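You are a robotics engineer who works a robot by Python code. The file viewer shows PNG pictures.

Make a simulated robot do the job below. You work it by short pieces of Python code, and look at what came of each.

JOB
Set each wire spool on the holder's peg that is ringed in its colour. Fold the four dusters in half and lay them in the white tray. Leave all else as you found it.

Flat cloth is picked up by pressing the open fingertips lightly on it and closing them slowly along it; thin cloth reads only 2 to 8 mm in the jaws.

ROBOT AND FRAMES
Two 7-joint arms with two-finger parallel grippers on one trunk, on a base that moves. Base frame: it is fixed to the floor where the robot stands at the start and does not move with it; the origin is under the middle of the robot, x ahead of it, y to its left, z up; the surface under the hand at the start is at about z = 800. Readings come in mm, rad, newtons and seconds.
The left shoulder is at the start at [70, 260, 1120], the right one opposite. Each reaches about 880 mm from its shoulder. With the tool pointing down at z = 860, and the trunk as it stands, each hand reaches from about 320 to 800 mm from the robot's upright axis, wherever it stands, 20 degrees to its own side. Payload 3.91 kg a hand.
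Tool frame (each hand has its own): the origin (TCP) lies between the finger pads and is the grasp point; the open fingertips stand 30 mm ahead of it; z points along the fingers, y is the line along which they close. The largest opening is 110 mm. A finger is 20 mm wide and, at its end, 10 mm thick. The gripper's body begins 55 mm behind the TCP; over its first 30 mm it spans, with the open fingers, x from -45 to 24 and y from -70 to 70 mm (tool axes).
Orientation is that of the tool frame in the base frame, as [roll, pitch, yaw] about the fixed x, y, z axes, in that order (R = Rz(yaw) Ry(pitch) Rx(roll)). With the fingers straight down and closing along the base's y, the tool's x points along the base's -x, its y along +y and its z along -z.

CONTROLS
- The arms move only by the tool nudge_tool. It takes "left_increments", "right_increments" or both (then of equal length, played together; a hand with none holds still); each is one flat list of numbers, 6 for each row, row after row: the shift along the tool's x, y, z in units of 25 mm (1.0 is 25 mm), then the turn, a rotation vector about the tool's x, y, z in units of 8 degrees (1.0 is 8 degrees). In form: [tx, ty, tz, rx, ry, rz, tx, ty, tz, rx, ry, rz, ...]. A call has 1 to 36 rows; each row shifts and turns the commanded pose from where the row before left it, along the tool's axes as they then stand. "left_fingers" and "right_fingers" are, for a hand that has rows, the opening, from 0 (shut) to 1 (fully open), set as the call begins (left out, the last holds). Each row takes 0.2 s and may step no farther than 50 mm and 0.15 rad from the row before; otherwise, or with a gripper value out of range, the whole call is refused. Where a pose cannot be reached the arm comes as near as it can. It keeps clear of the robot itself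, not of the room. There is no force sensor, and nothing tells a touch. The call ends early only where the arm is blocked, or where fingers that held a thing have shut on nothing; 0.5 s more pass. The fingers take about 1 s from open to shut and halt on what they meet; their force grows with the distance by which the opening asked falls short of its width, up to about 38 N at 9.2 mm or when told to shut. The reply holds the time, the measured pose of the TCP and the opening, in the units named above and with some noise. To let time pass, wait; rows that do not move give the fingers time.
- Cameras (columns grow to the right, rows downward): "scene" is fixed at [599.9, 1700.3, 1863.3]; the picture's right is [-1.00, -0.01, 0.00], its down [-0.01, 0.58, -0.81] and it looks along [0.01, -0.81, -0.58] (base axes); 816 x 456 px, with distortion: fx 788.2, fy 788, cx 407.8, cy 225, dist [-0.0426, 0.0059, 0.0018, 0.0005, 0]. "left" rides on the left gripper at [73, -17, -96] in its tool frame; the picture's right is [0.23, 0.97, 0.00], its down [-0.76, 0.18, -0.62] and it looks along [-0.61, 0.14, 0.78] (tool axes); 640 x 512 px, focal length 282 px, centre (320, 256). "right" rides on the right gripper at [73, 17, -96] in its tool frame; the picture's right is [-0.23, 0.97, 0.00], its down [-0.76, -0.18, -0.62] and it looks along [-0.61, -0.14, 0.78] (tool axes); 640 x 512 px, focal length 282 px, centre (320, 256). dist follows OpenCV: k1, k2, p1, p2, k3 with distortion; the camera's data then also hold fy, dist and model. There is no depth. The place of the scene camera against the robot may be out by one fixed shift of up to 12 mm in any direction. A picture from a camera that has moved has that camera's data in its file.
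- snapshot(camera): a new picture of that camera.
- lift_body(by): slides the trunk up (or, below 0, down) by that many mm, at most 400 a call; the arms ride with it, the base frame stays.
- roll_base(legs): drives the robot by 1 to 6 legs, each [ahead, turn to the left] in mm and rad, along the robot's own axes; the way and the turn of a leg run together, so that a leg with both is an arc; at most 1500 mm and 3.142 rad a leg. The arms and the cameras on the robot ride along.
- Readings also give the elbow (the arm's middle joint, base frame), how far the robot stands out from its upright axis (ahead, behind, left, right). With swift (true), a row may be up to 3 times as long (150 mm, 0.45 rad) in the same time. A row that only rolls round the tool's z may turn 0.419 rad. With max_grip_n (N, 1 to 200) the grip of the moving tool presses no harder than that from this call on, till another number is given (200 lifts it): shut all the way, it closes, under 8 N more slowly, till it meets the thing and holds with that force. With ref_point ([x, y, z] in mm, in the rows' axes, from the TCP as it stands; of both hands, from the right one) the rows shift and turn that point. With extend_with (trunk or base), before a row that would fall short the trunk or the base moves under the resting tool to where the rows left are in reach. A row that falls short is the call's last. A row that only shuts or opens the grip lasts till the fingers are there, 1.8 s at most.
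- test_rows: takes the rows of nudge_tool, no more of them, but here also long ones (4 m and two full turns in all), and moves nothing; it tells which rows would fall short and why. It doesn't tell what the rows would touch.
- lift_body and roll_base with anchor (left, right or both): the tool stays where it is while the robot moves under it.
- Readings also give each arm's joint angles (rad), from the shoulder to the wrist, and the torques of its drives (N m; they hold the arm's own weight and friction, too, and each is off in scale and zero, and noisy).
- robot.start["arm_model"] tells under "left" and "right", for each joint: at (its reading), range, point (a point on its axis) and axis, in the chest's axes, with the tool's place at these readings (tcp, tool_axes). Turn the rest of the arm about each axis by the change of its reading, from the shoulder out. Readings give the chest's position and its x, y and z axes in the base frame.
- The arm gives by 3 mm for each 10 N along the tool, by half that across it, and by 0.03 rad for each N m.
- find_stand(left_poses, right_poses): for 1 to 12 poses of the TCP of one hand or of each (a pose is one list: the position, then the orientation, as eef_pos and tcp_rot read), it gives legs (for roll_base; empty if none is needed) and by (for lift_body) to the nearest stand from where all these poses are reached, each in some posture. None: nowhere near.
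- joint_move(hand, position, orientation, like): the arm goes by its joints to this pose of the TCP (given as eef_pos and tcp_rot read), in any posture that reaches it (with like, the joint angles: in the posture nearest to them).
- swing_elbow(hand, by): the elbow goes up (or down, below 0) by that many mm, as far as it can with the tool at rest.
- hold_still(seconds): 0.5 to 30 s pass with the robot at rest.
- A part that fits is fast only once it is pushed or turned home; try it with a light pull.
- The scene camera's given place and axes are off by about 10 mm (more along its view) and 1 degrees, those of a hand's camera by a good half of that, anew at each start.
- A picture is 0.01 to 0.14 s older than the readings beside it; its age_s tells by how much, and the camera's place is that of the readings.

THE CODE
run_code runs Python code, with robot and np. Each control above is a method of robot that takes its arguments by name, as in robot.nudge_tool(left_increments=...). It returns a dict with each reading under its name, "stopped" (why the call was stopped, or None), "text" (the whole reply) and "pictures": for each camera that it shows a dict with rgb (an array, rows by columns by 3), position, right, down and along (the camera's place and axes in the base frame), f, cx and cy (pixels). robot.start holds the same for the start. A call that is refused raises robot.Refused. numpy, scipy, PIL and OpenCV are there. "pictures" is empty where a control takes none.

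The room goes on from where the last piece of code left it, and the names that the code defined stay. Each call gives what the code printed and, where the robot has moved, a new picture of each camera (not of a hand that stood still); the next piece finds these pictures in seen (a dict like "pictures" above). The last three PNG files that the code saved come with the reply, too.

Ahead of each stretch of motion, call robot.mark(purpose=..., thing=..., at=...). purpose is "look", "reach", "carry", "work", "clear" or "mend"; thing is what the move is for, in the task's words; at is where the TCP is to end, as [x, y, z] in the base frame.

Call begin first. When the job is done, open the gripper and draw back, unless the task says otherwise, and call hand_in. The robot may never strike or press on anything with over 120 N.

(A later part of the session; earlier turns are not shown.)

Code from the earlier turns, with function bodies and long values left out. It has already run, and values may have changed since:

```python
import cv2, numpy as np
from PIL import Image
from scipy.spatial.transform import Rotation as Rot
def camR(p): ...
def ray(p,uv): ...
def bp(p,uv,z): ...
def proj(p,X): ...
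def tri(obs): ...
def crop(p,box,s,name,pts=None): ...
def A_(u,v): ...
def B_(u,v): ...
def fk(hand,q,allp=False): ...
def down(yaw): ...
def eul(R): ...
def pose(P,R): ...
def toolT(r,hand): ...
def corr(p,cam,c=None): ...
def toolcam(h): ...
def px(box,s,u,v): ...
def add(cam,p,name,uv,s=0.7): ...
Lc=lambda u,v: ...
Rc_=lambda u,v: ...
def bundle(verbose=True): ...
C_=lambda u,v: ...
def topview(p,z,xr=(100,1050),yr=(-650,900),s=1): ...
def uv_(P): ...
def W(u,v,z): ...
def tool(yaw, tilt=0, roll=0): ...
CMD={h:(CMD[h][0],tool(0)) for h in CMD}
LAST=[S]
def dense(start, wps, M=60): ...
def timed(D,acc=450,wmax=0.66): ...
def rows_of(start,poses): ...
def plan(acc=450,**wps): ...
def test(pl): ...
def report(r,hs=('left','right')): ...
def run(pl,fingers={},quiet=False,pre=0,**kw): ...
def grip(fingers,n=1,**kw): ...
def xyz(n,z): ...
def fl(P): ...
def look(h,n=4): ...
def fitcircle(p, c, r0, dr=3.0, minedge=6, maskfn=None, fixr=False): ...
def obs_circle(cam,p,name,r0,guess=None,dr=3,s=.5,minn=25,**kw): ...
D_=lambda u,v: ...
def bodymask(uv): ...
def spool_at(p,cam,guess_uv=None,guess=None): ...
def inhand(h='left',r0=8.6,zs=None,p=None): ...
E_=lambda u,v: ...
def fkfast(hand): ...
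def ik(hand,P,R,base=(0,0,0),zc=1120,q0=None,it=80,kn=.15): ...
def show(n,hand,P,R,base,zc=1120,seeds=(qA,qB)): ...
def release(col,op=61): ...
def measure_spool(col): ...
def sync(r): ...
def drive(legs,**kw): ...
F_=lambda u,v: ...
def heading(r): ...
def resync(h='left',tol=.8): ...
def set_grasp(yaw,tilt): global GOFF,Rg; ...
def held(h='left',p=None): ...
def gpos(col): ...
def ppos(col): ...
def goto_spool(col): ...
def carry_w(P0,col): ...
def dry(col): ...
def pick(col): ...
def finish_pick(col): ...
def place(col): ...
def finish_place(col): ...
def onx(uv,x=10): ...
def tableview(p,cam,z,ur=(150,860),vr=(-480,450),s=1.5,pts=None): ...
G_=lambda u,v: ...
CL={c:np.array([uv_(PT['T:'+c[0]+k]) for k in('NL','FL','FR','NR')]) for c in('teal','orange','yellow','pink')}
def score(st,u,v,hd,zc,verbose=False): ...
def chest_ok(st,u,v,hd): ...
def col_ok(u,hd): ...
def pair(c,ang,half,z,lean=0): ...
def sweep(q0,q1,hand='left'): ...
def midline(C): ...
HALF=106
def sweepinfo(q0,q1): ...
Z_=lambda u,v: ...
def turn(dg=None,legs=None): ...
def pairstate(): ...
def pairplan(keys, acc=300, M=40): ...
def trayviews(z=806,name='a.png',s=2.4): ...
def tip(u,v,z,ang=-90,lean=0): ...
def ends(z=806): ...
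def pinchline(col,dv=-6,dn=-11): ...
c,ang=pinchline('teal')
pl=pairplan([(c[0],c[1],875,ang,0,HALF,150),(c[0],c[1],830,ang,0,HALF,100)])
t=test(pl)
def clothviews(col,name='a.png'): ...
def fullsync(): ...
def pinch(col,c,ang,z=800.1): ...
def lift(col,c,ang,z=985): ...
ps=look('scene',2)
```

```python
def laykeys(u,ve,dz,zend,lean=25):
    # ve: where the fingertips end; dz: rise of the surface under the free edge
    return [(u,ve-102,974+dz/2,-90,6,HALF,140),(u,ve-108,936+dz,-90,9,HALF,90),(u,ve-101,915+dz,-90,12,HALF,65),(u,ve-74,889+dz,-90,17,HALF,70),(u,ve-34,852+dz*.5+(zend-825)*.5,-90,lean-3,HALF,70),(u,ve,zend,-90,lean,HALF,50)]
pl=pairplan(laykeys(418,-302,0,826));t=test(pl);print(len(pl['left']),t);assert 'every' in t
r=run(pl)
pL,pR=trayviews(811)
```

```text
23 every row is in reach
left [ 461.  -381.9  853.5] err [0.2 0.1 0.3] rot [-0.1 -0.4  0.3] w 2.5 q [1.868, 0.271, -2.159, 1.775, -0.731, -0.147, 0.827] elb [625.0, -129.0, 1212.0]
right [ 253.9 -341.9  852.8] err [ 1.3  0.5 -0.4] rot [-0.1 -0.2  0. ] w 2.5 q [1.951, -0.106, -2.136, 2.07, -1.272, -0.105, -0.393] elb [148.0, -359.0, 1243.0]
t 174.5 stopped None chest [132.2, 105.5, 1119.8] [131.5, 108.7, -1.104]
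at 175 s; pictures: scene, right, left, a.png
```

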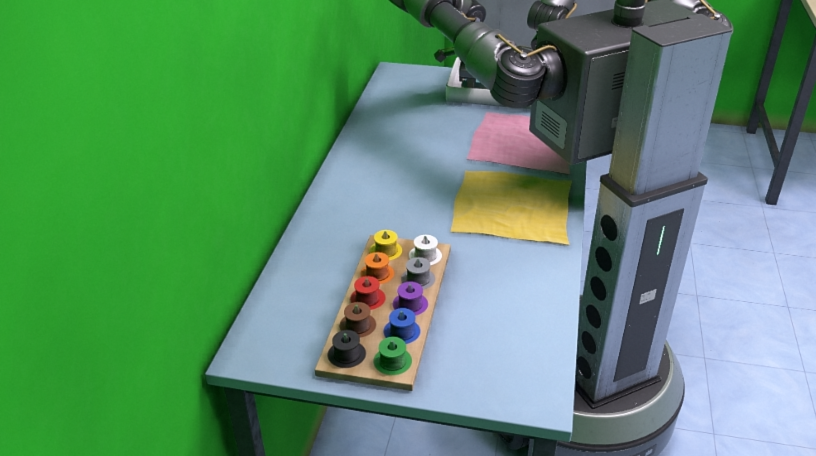

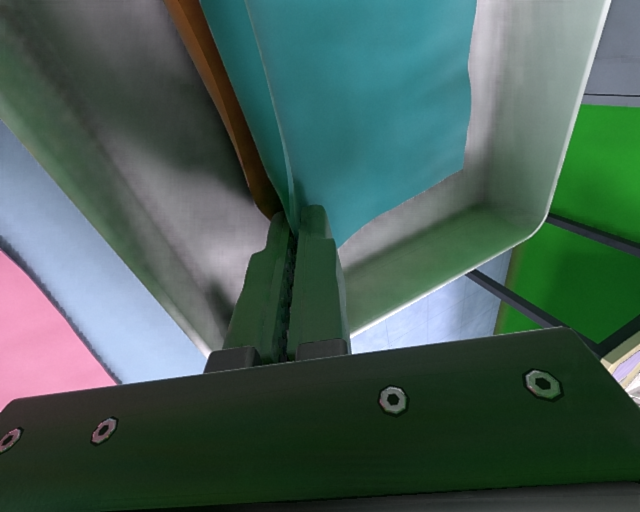

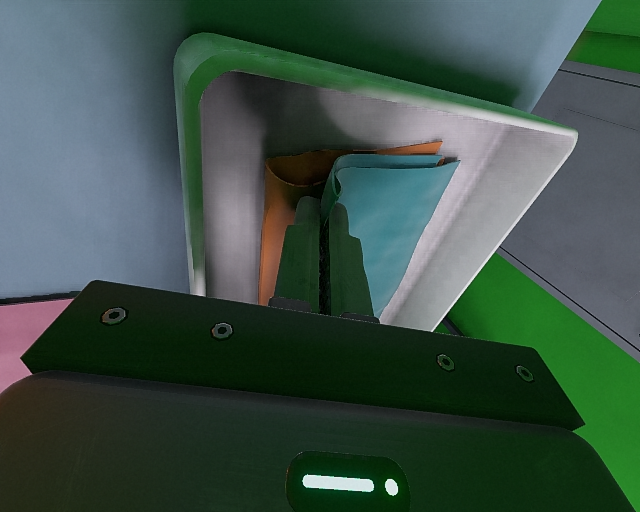

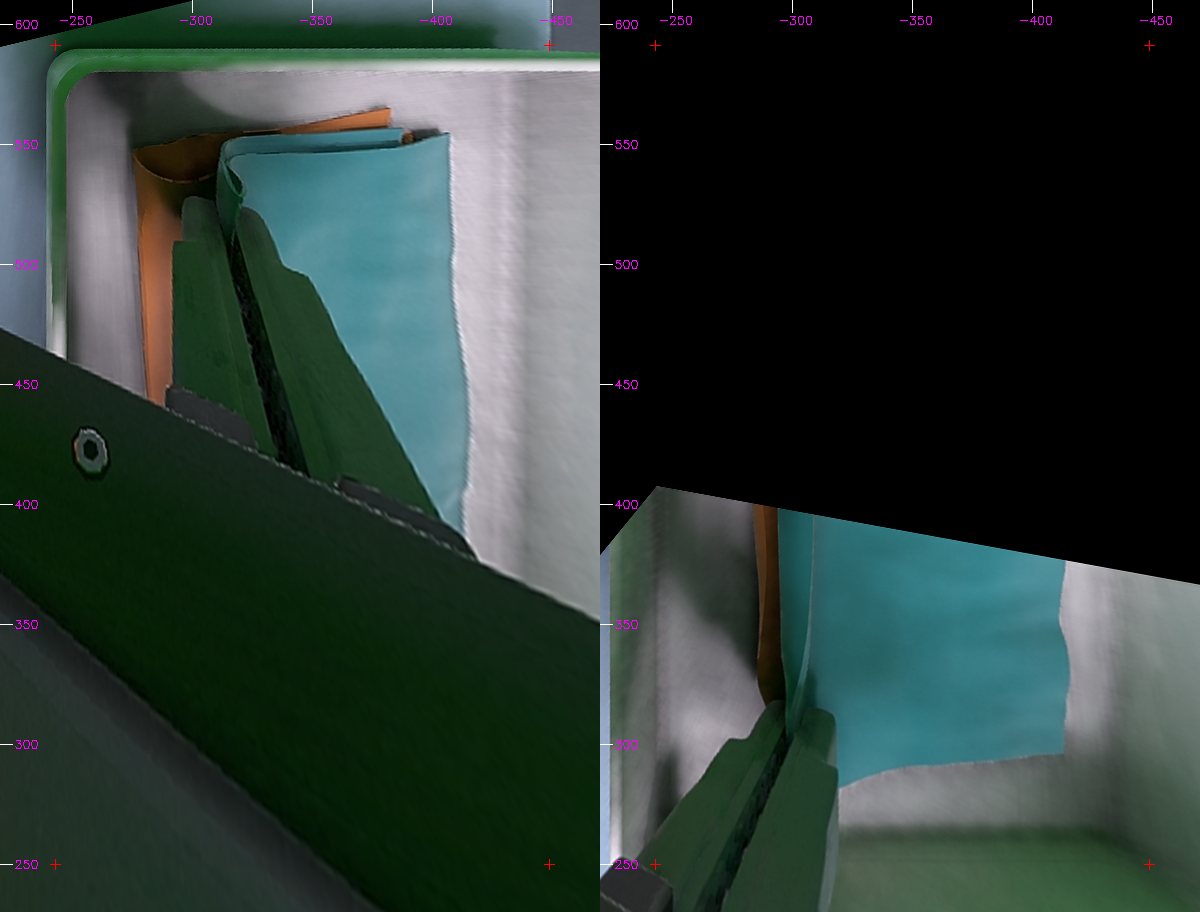

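```python
def letgo(col,u,ve,zend,zup=925):
    robot.mark(purpose='clear',thing=col+' duster',at=fl(pair((u,ve+25),-90,HALF,zup,0)['left'][0]))
    grip({'left':20,'right':20},quiet=True)
    return run(pairplan([(u,ve+18,zend+22,-90,22,HALF,70),(u,ve+25,zup,-90,0,HALF,150)]))
r=letgo('teal',418,-302,826)
pL,pR=trayviews(811)
```

```text
left [ 463.8 -369.3  955. ] err [ 0.7  0.6 -0. ] rot [-0.4 -0.2  0.1] w 20.5 q [2.073, 0.072, -2.154, 1.463, -1.082, 0.548, 0.731] elb [549.0, -145.0, 1287.0]
right [ 255.9 -329.1  955. ] err [ 1.   1.2 -0. ] rot [-0.4 -0.3 -0.1] w 19.4 q [2.091, 0.209, -1.922, 2.018, -1.14, 0.351, -0.691] elb [34.0, -392.0, 1298.0]
t 177.4 stopped None chest [132.3, 105.6, 1119.7] [131.4, 108.8, -1.104]
at 177 s; pictures: scene, right, left, a.png
```

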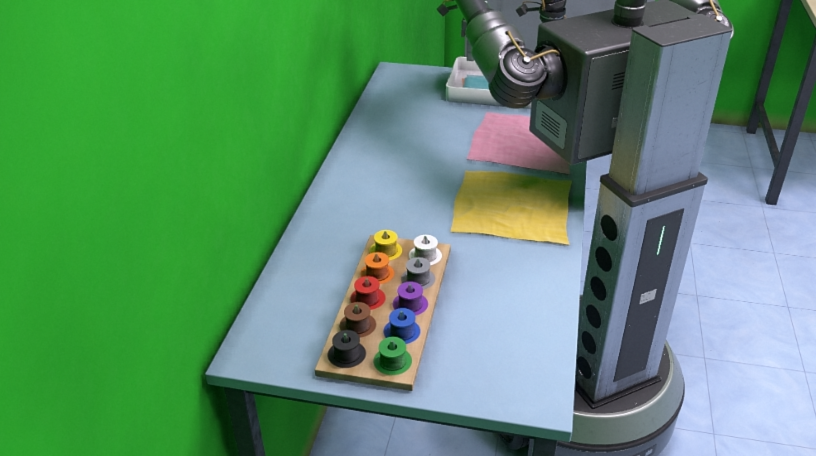

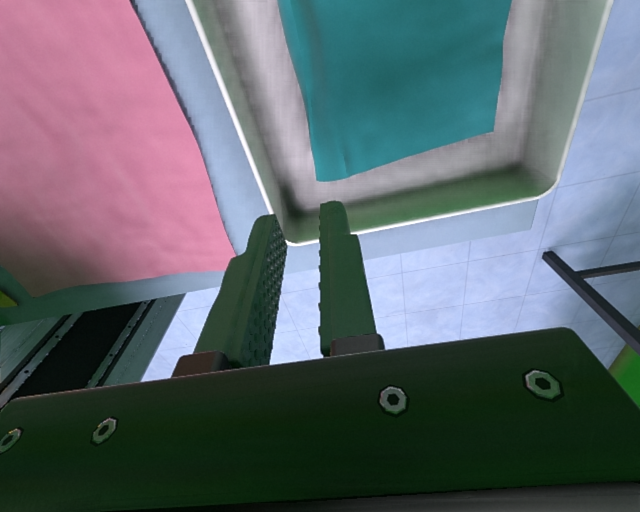

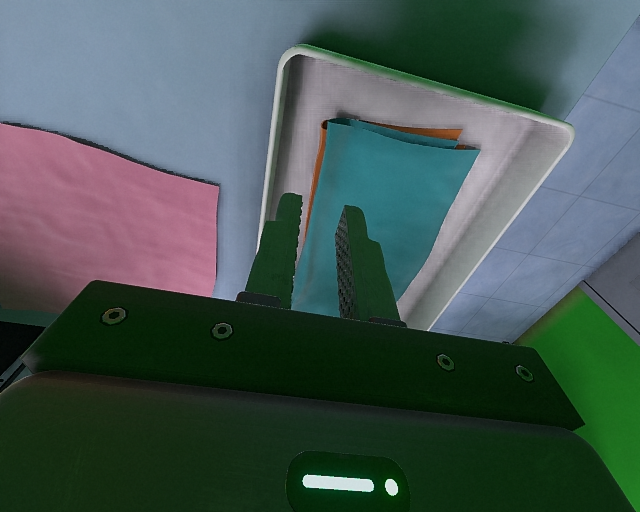

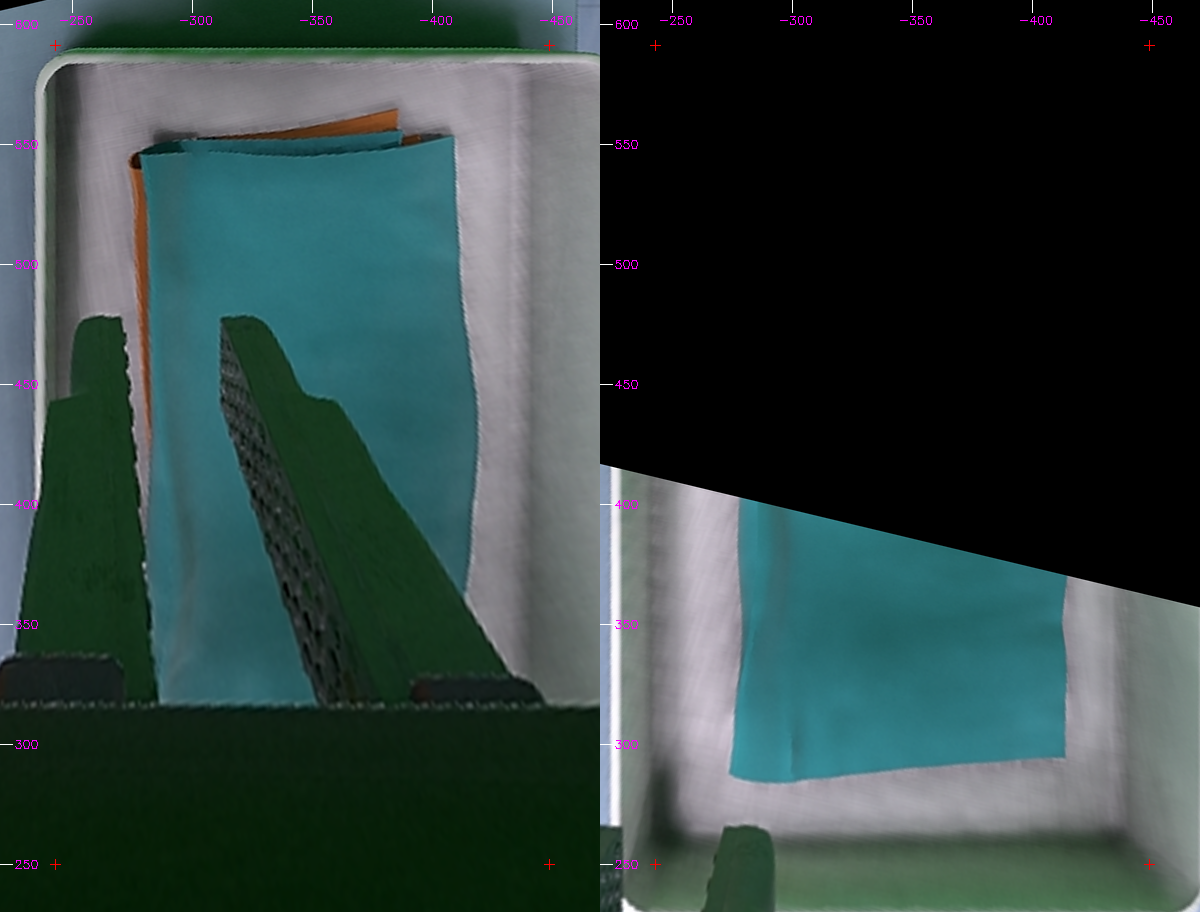

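```python
c,ang=pinchline('yellow',dn=-6);print(c,ang)
robot.mark(purpose='reach',thing='yellow duster',at=fl(pair(c,ang,HALF,800.1)['left'][0]))
r=turn(legs=[[0,np.radians(70)],[-98,0]])
print(pairstate());fullsync()
pl=pairplan([(c[0],c[1],868,ang,0,HALF,170),(c[0],c[1],830,ang,0,HALF,100)]);t=test(pl);print(t);assert 'every' in t
r=run(pl,{'left':66,'right':66})
pL,pR=clothviews('yellow')
```

```text
[337.7 240.7] 1.0159580790639162
left [594.7 241.6 956.5] err [-0.1  0.2  1.5] rot [ 0.2 -0.5  0.1] w 20.5 q [2.082, 0.066, -2.173, 1.47, -1.058, 0.555, 0.744] elb [414.0, 399.0, 1291.0]
right [486.   60.6 955.4] err [-0.   0.6  0.4] rot [ 0.2 -0.2 -0.1] w 19.4 q [2.087, 0.209, -1.922, 2.012, -1.14, 0.354, -0.696] elb [471.0, -169.0, 1297.0]
t 181.9 stopped None chest [34.6, 94.6, 1120.4] [36.2, 95.9, 0.113]
base [ 17.7 101. ] heading(table) 17.2
(array([502.8, 248.9]), np.float64(-20.200289327076018), np.float64(105.78295973970994), np.float64(925.0000000000001))
every row is in reach
left [396.9 278.4 857.3] err [ 2.3  0.4 -2.7] rot [ 0.3 -0.6 -0.1] w 65.9 q [1.941, 0.283, -2.07, 2.325, -1.056, -0.002, 1.67] elb [417.0, 479.0, 1241.0]
right [360.8  69.7 858.7] err [ 2.1  0.7 -1.3] rot [ 0.2 -0.4 -0.4] w 65.5 q [1.909, 0.012, -1.934, 2.368, -1.084, -0.012, -0.562] elb [491.0, -91.0, 1235.0]
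t 184.5 stopped None chest [36.8, 94.9, 1120.3] [36.3, 95.9, 0.113]
at 185 s; pictures: scene, right, left, a.png
```

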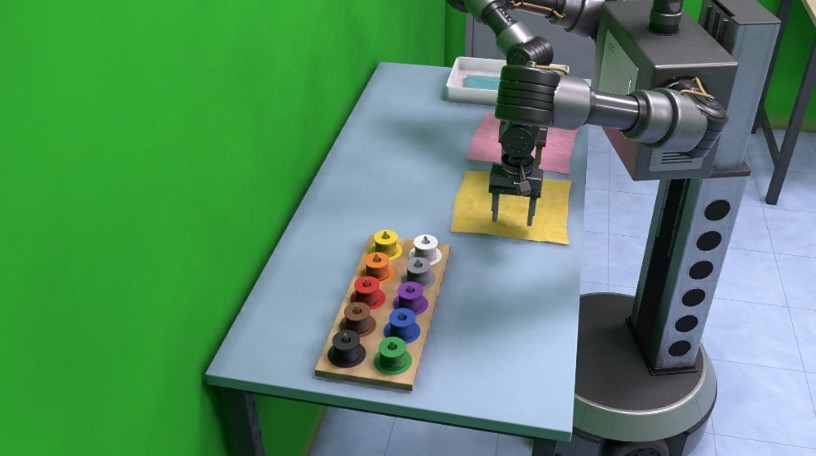

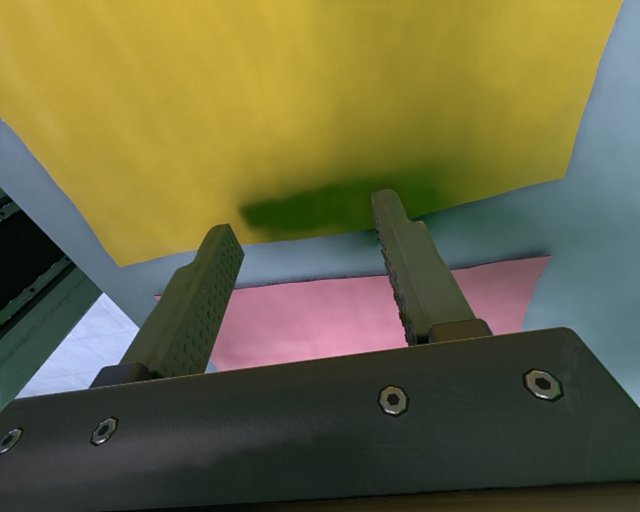

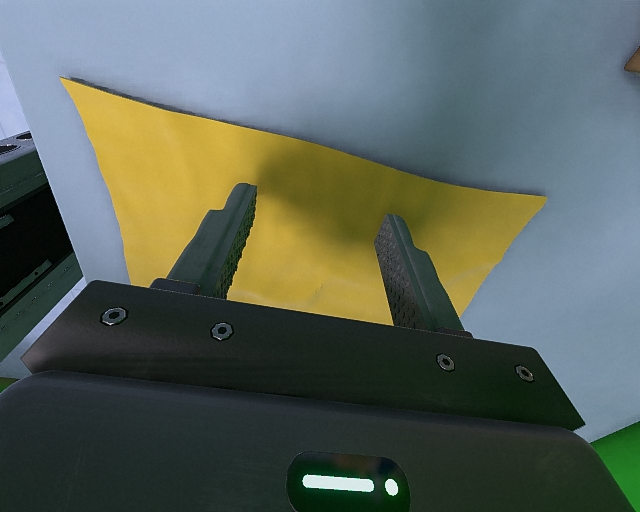

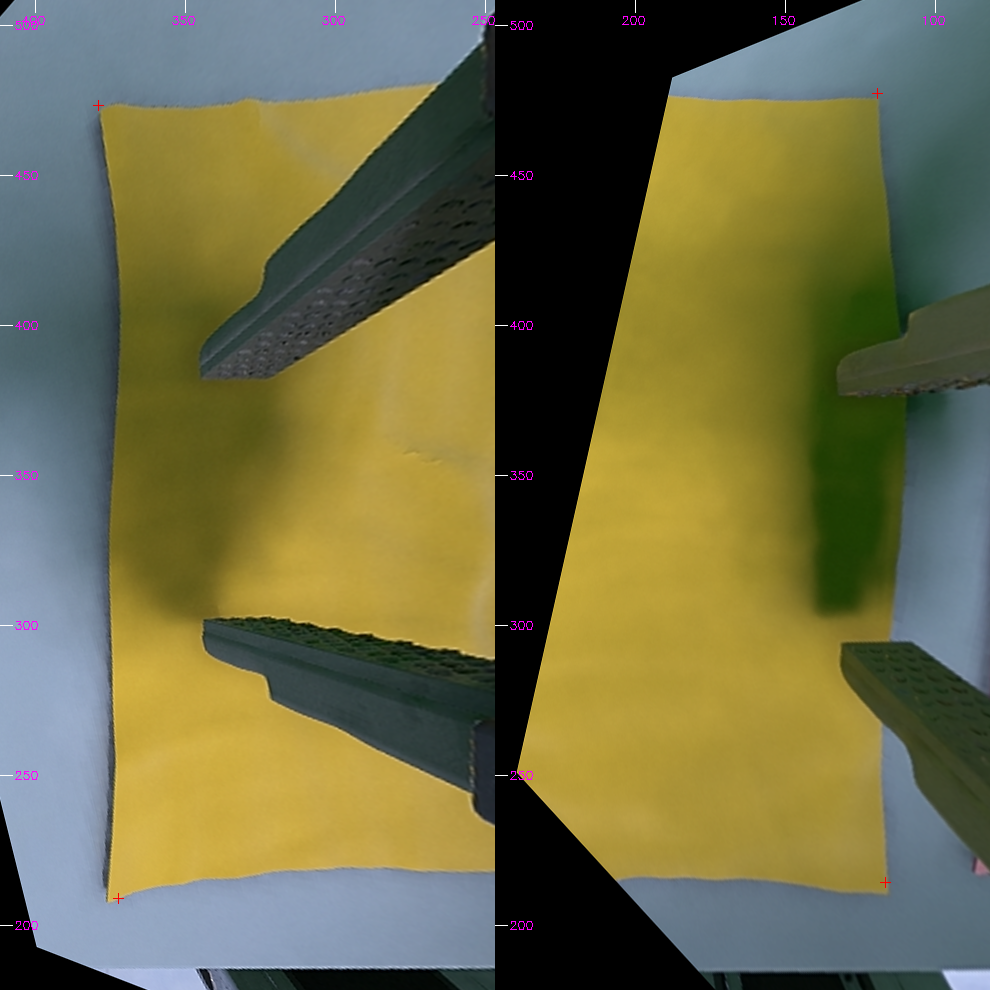

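```python
def fullsync():
    for h in CMD:
        P,R=toolT(LAST[0],h); d=Rot.from_matrix(R@CMD[h][1].T).as_rotvec()
        CMD[h]=(CMD[h][0]+.9*(P-CMD[h][0]),Rot.from_rotvec(.8*d).as_matrix()@CMD[h][1])
CL['yellow']=np.array([(208,375.5),(473,378.5),(475.5,119),(211,116)])
c,ang=pinchline('yellow',dv=-5,dn=-6);print(c,ang)
pL,pR=pinch('yellow',c,ang)
```

```text
[335.9 242.2] 0.6071579799121946
left [393.8 279.7 831.5] err [-0.1  0.1  1.4] rot [-0.1 -0.2  0.4] w 65.9 q [1.871, 0.283, -2.098, 2.306, -1.051, -0.066, 1.646] elb [425.0, 480.0, 1215.0]
right [356.3  70.6 831.6] err [-0.2 -0.3  1.5] rot [0.2 0.1 0.1] w 65.5 q [1.836, -0.012, -1.977, 2.344, -1.091, -0.084, -0.574] elb [497.0, -82.0, 1208.0]
t 185.7 stopped None chest [36.2, 94.8, 1120.5] [36.3, 95.9, 0.113]
give [1.4 1.5]
left [393.4 279.5 831.6] err [-0.5 -0.1  1.5] rot [-0.3 -0.2  0.4] w 10.4 q [1.871, 0.283, -2.094, 2.307, -1.052, -0.066, 1.648] elb [425.0, 481.0, 1215.1]
right [355.9  71.3 831.7] err [-0.6  0.4  1.6] rot [0.1 0.4 0.4] w 2.9 q [1.834, -0.01, -1.974, 2.34, -1.091, -0.075, -0.585] elb [497.0, -83.0, 1207.0]
t 191.2 stopped None chest [36.0, 95.1, 1120.3] [36.3, 95.9, 0.113]
at 191 s; pictures: scene, right, left, a.png
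```

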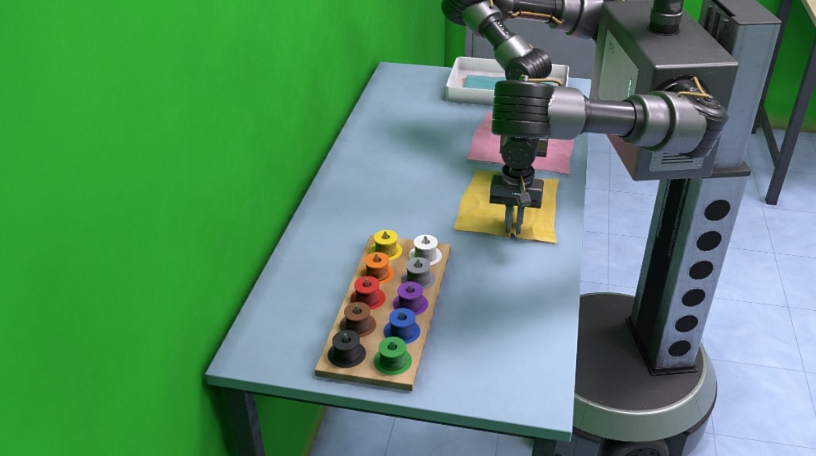

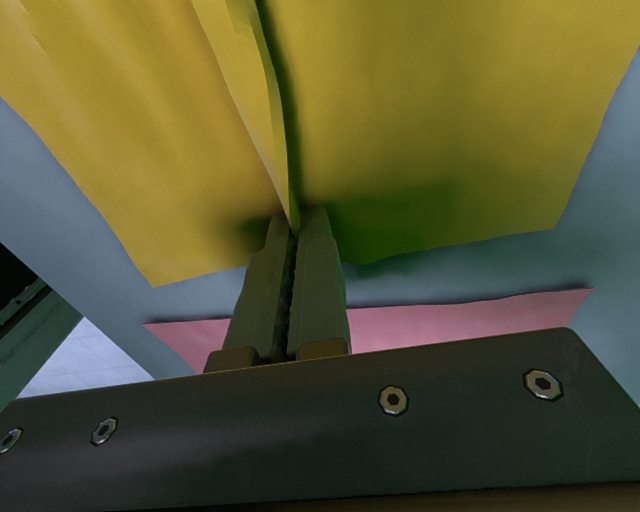

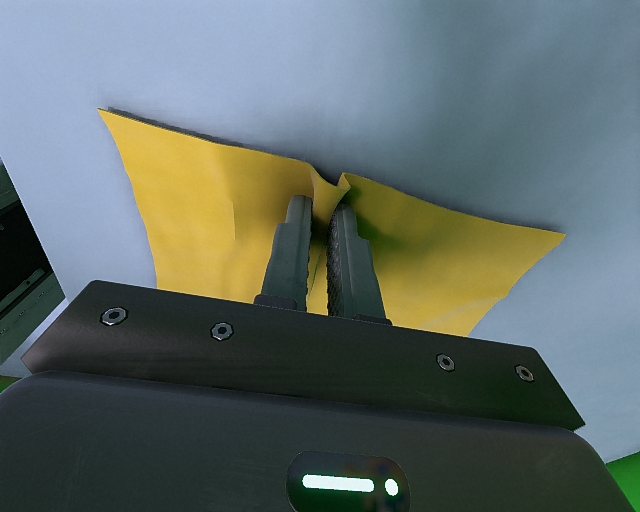

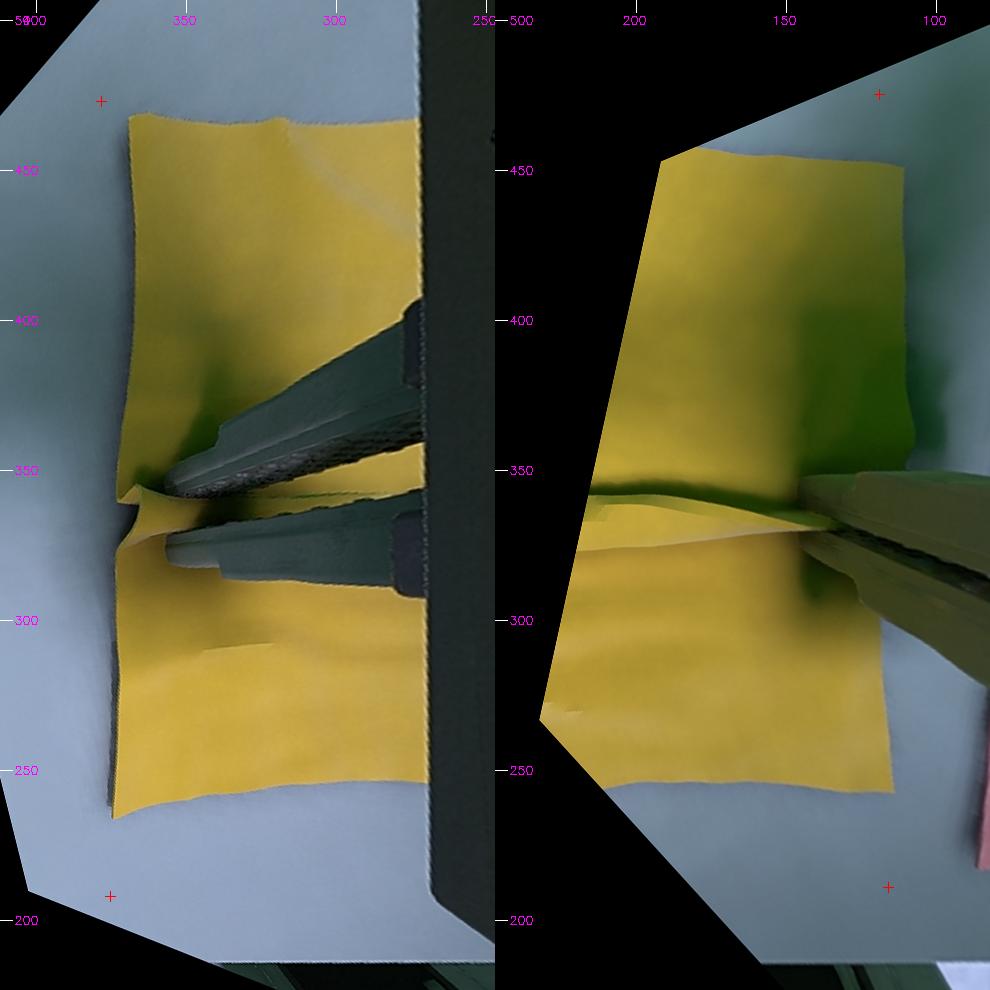

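```python
r=run({h:[CMD[h],CMD[h],(CMD[h][0]+[0,0,1],CMD[h][1]),(CMD[h][0]+[0,0,2],CMD[h][1])] for h in CMD},{'left':0,'right':0},max_grip_n=20)
pL,pR=clothviews('yellow')
crop(pL,(240,130,420,300),5,'b.png')
```

```text
left [394.2 279.5 833. ] err [ 0.3 -0.1  0.9] rot [-0.3 -0.2  0.4] w 9.7 q [1.88, 0.278, -2.108, 2.307, -1.037, -0.066, 1.648] elb [424.0, 479.0, 1220.0]
right [356.5  71.3 832.2] err [-0.   0.4  0.1] rot [0.1 0.4 0.4] w 2.9 q [1.831, -0.01, -1.976, 2.339, -1.093, -0.077, -0.585] elb [498.0, -82.0, 1208.0]
t 192.5 stopped None chest [36.6, 95.0, 1121.8] [36.3, 95.9, 0.113]
at 193 s; pictures: scene, a.png, b.png
```

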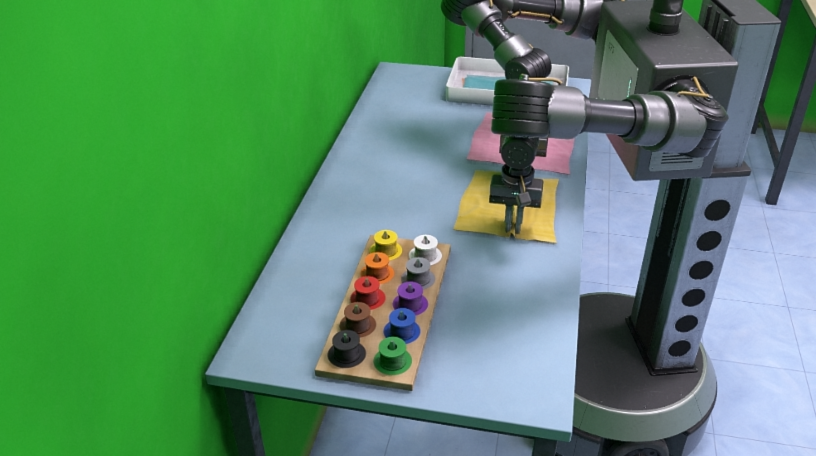

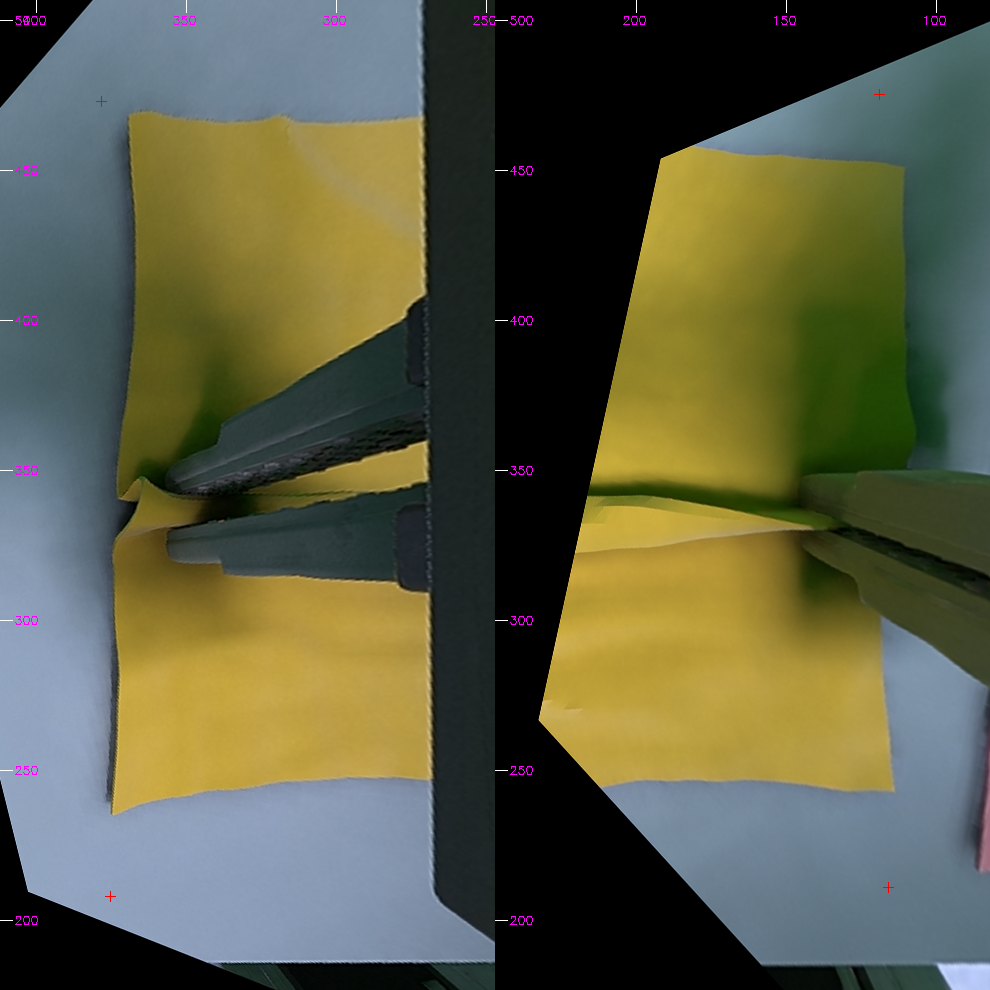

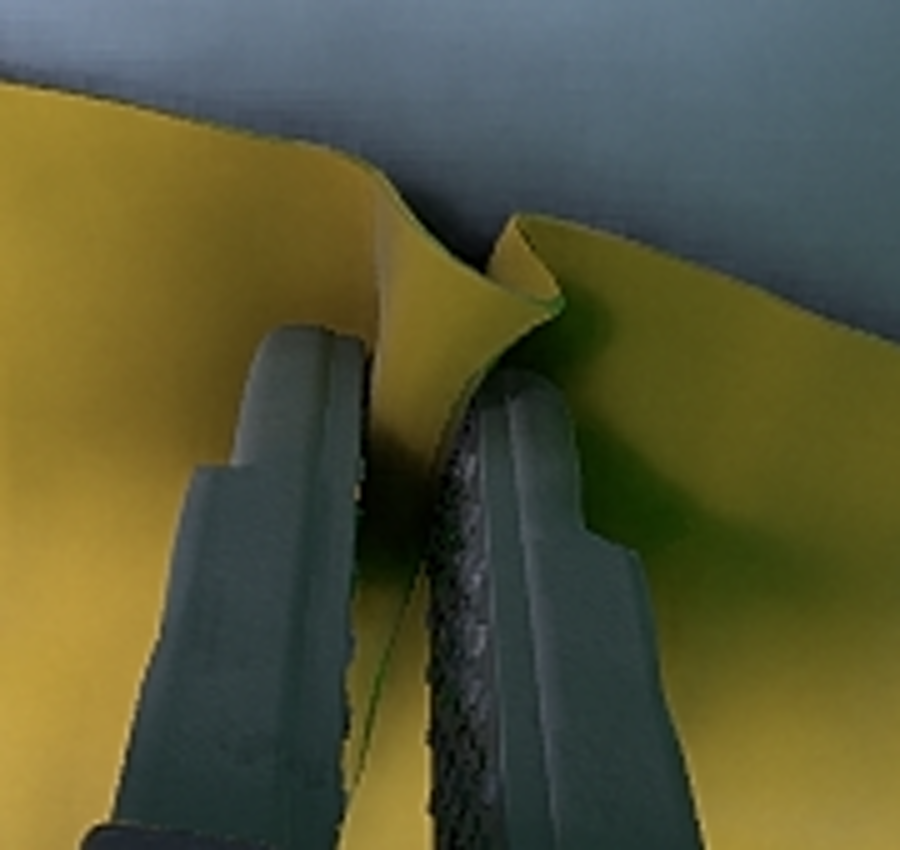

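```python
robot.mark(purpose='work',thing='yellow duster',at=fl(pair(c,ang,HALF,985)['left'][0]))
up=pair(c,ang,HALF,838)
r=run(plan(acc=250,**{h:[(*up[h],0,50)] for h in up}))
pL=look('left',2);crop(pL,(200,100,460,320),4,'b.png')
```

```text
left [393.8 279.4 868.6] err [-0.1 -0.2  0.6] rot [-0.3 -0.2  0.4] w 9.7 q [1.963, 0.298, -2.058, 2.34, -1.051, 0.026, 1.676] elb [412.0, 485.0, 1250.0]
right [356.9  71.  868.4] err [0.4 0.1 0.4] rot [0.1 0.4 0.4] w 2.9 q [1.916, 0.016, -1.904, 2.374, -1.094, 0.021, -0.559] elb [490.0, -93.0, 1241.0]
t 193.9 stopped None chest [36.5, 94.9, 1121.7] [36.3, 95.9, 0.113]
at 194 s; pictures: scene, right, left, b.png
```

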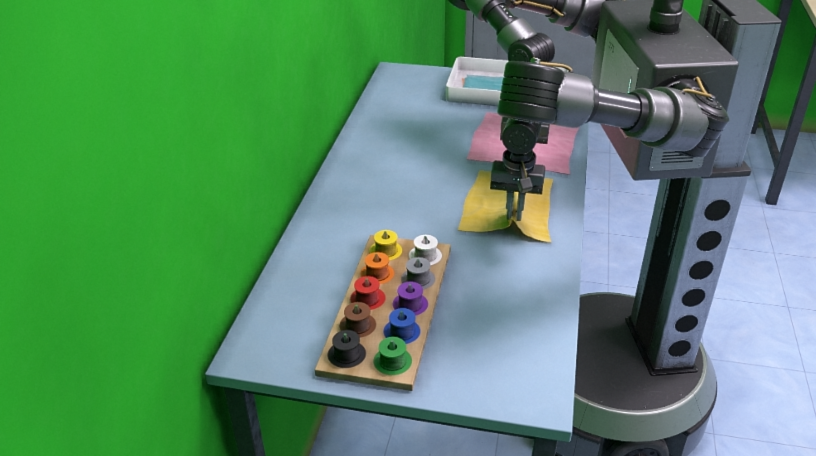

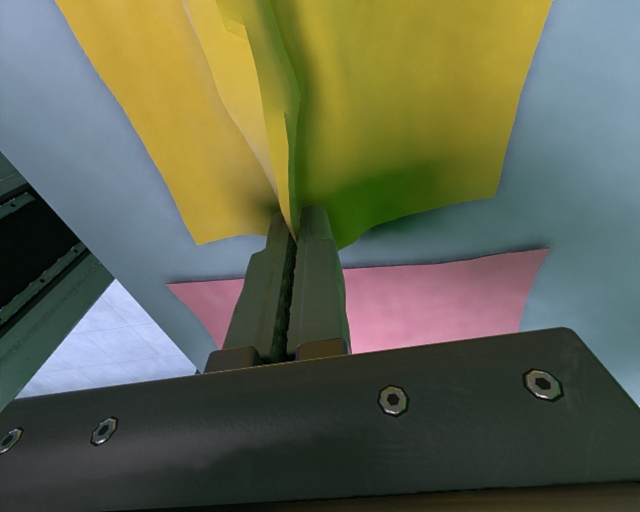

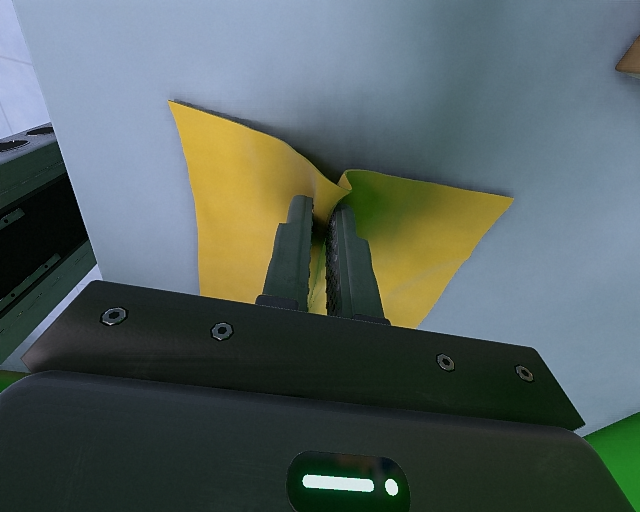

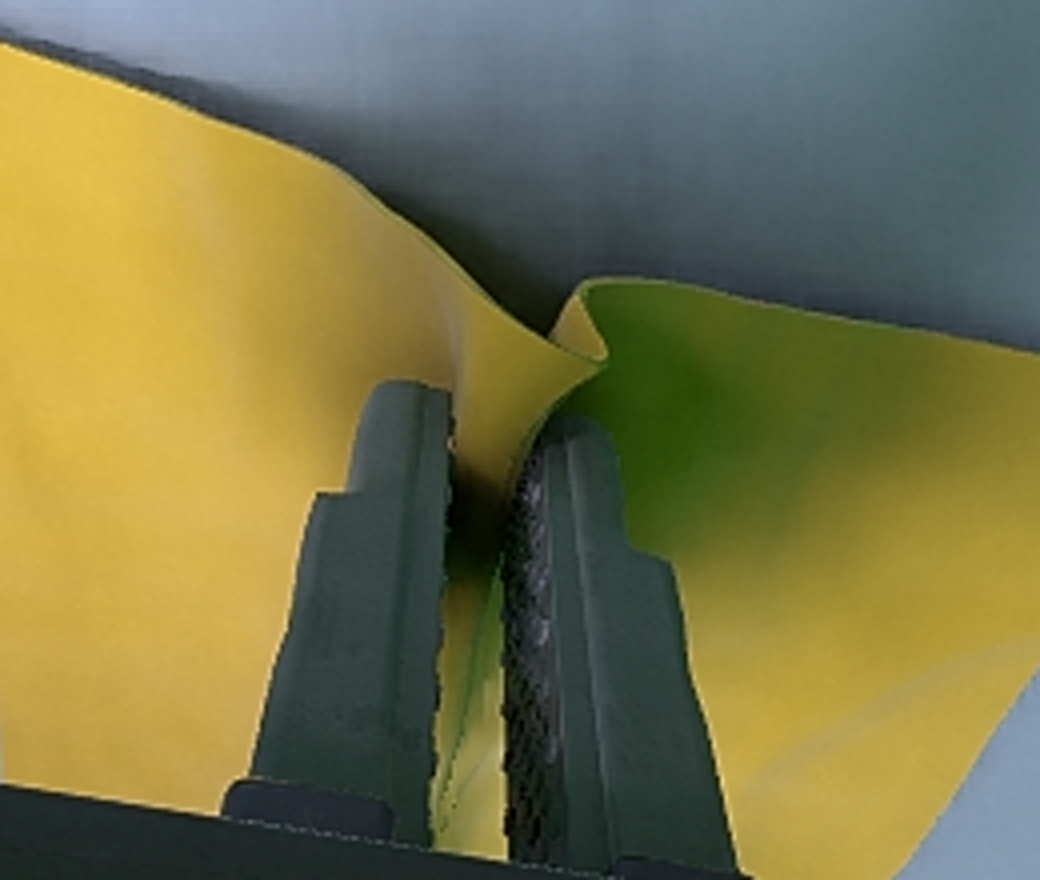

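```python
pl=pairplan([(c[0],c[1],925,ang,0,HALF,130),(c[0]+40,c[1]-5,997,ang,0,HALF,130)]);t=test(pl);print(t);assert 'every' in t
r=run(pl)
ps=look('scene',3);pL=look('left',2);pR=look('right',2)
crop(ps,(430,90,590,240),7,'a.png');crop(pL,(220,60,440,260),5,'b.png')
```

```text
every row is in reach
left [ 432.4  267.4 1027.2] err [0.2 0.2 0.2] rot [-0.3 -0.2  0.4] w 9.7 q [2.297, 0.342, -1.906, 2.155, -1.119, 0.524, 1.536] elb [345.0, 491.0, 1356.0]
right [ 395.8   58.7 1027.4] err [0.9 0.1 0.4] rot [0.1 0.4 0.4] w 2.9 q [2.257, 0.229, -1.71, 2.264, -1.126, 0.525, -0.752] elb [433.0, -179.0, 1355.0]
t 196.1 stopped None chest [36.6, 94.8, 1120.1] [36.3, 95.9, 0.113]
at 197 s; pictures: scene, right, left, a.png, b.png
```

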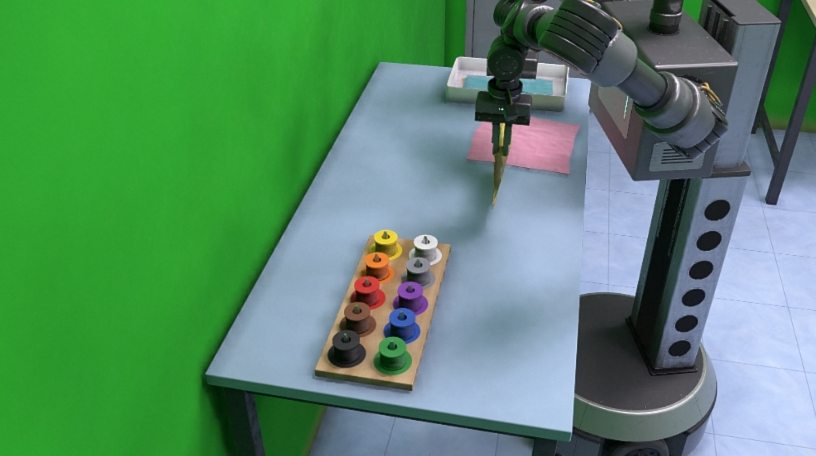

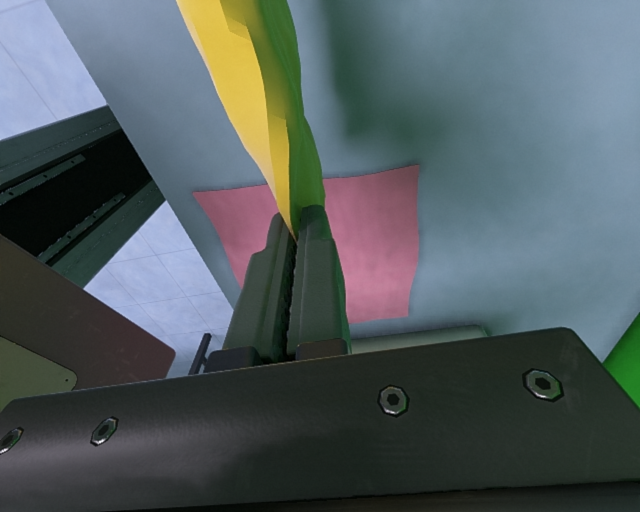

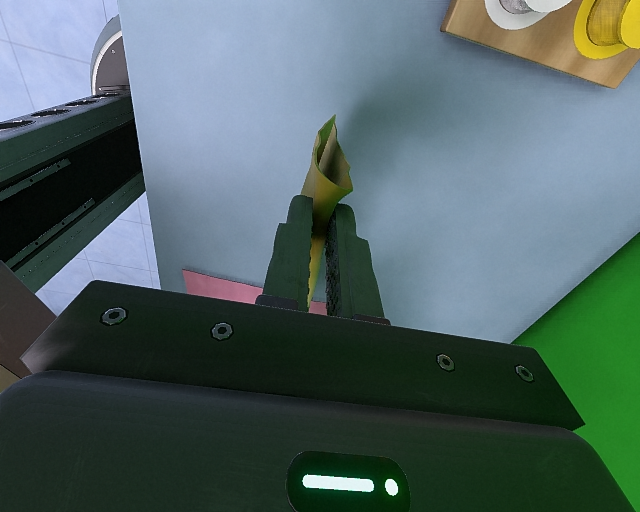

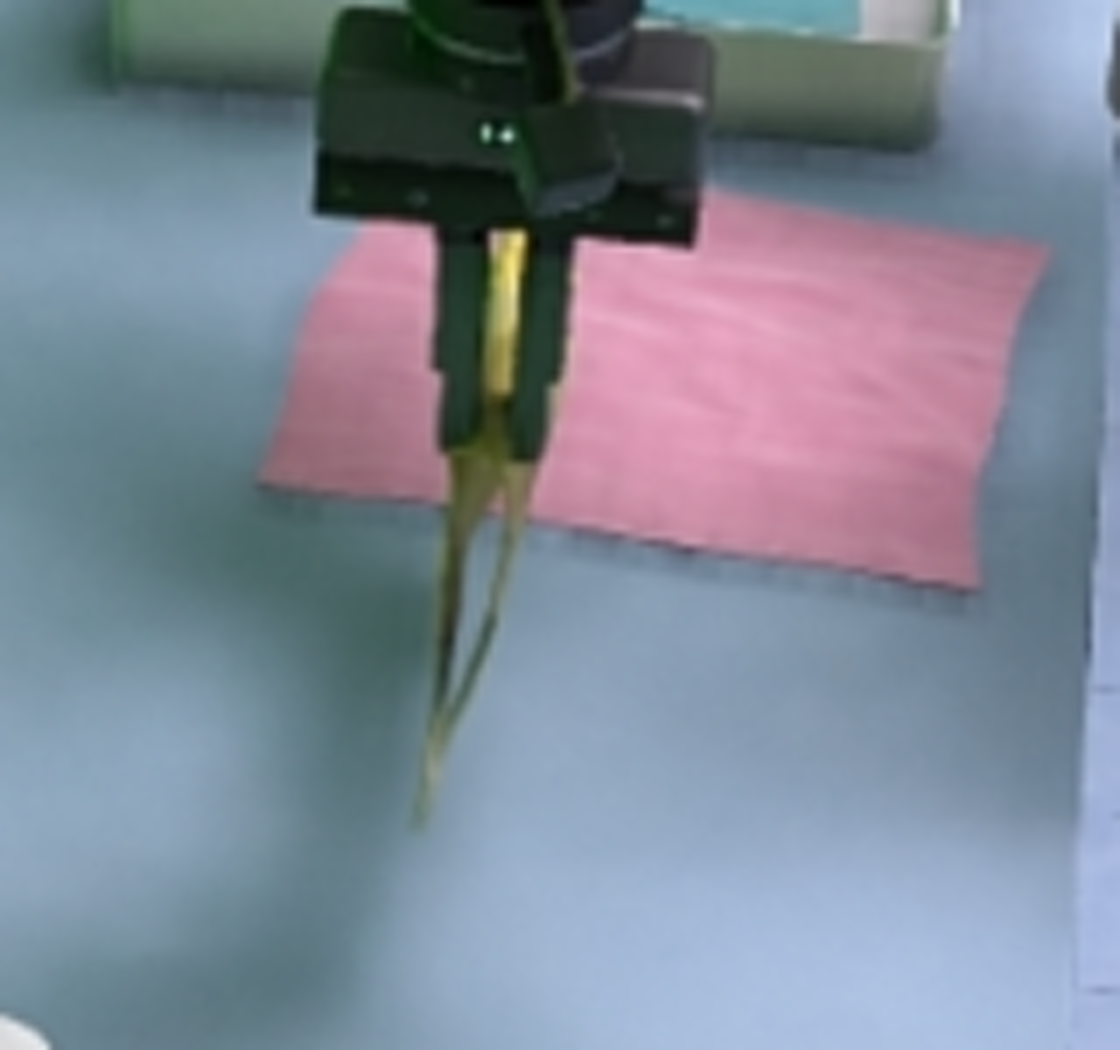

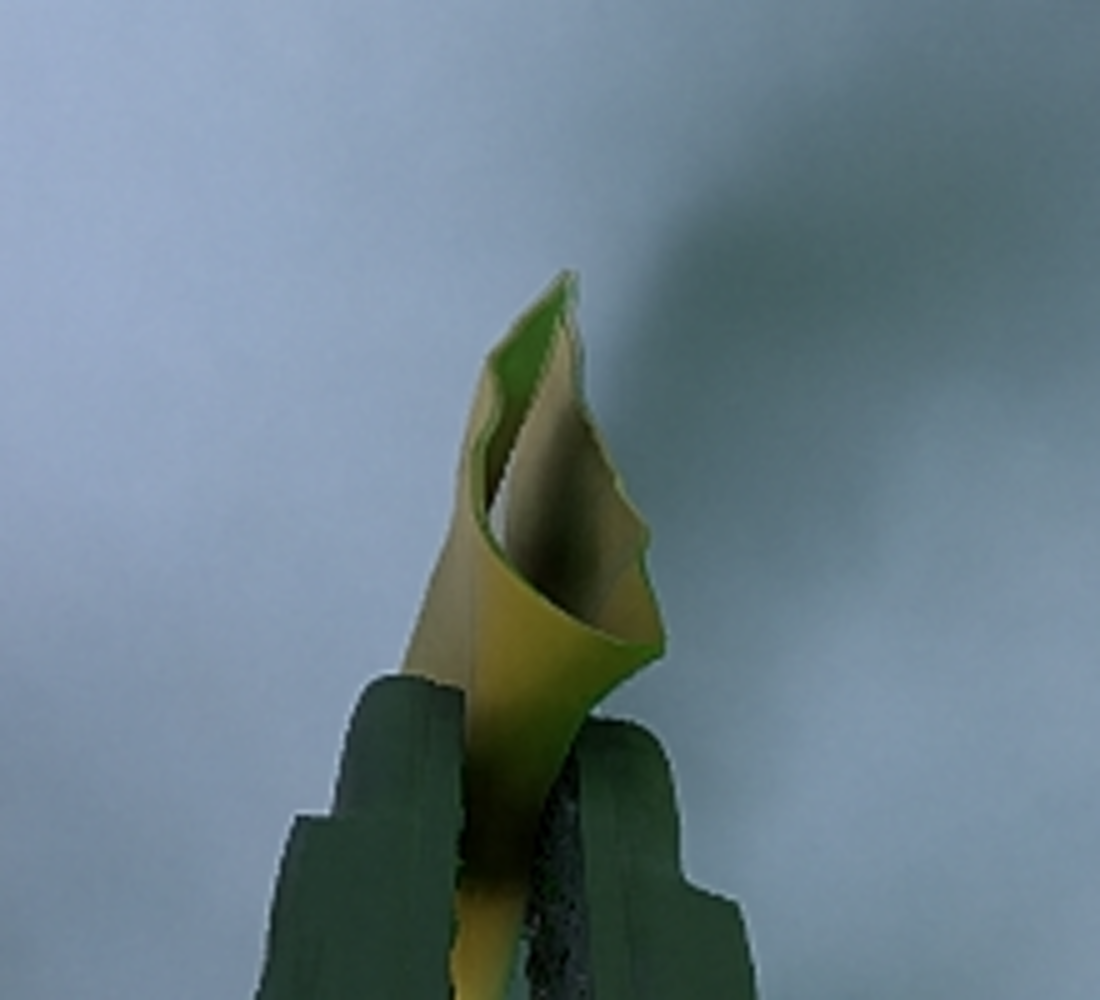

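```python
qL=corr(pL,'left');qs=corr(ps,'scene');Z_=lambda u,v:px((430,90),7,u,v);Y_=lambda u,v:px((220,60),5,u,v)
for n,a,b in(('far',Y_(578,276),Z_(419,832)),('near?',Y_(568,270),Z_(440,750))):
    X,e=tri([(qL,a),(qs,b)]);print(n,uv_(X),X[2],e)
print(pairstate())
crop(ps,(475,150,515,215),18,'a.png')
st=[pair(k[:2],k[3],k[5],k[2],k[4]) for k in laykeys(418,-300,12,832)]
for hd in(-45,-48,-51,-54,-57): print(hd,round(score(st,17.7,101,hd,1120),2))
score(st,17.7,101,-51,1120,True)
```

```text
far [385.9 365.7] 865.6603351589955 [array([3.5, 0.9]), array([1.4, 0.2])]
near? [380.6 373.6] 902.7462777736339 [array([3.8, 1. ]), array([1.3, 0.2])]
(array([375.9, 237.2]), np.float64(0.6071579799121954), np.float64(105.99999999999997), np.float64(997.0))
-45 -1.18
-48 -0.76
-51 -0.25
-54 0.06
-57 0.03
   left [1.98, -0.22, -2.57, 0.62, -0.92, 1.11, 0.4] 25 0.0 [ 373. -194. 1242.]
   right [2.19, 0.04, -2.16, 1.47, -1.13, 0.58, -1.08] 0 0.33 [   1. -363. 1327.]
   left [1.93, -0.16, -2.43, 0.67, -1.0, 0.89, 0.34] 0 0.14 [ 394. -194. 1229.]
   right [2.14, 0.03, -2.16, 1.51, -1.14, 0.47, -1.04] 0 0.33 [   7. -373. 1309.]
   left [1.9, -0.04, -2.17, 0.82, -1.09, 0.61, 0.31] 0 0.36 [ 434. -181. 1225.]
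   right [2.11, 0.01, -2.15, 1.56, -1.14, 0.37, -0.98] 0 0.33 [  16. -374. 1299.]
   left [1.86, 0.18, -2.0, 1.18, -1.04, 0.3, 0.41] 0 0.43 [ 505. -146. 1217.]
   right [2.08, -0.05, -2.14, 1.66, -1.15, 0.25, -0.83] 0 0.31 [  40. -363. 1290.]
   left [1.78, 0.37, -1.92, 1.48, -0.97, 0.05, 0.47] 0 0.5 [ 564. -105. 1186.]
   right [2.03, -0.17, -2.15, 1.73, -1.18, 0.13, -0.64] 0 0.23 [  80. -344. 1267.]
   left [1.71, 0.49, -1.89, 1.65, -0.92, -0.1, 0.47] 0 0.54 [ 597.  -74. 1159.]
   right [1.97, -0.28, -2.15, 1.75, -1.22, 0.06, -0.51] 0 0.12 [ 112. -323. 1243.]
at 197 s; pictures: a.png
```

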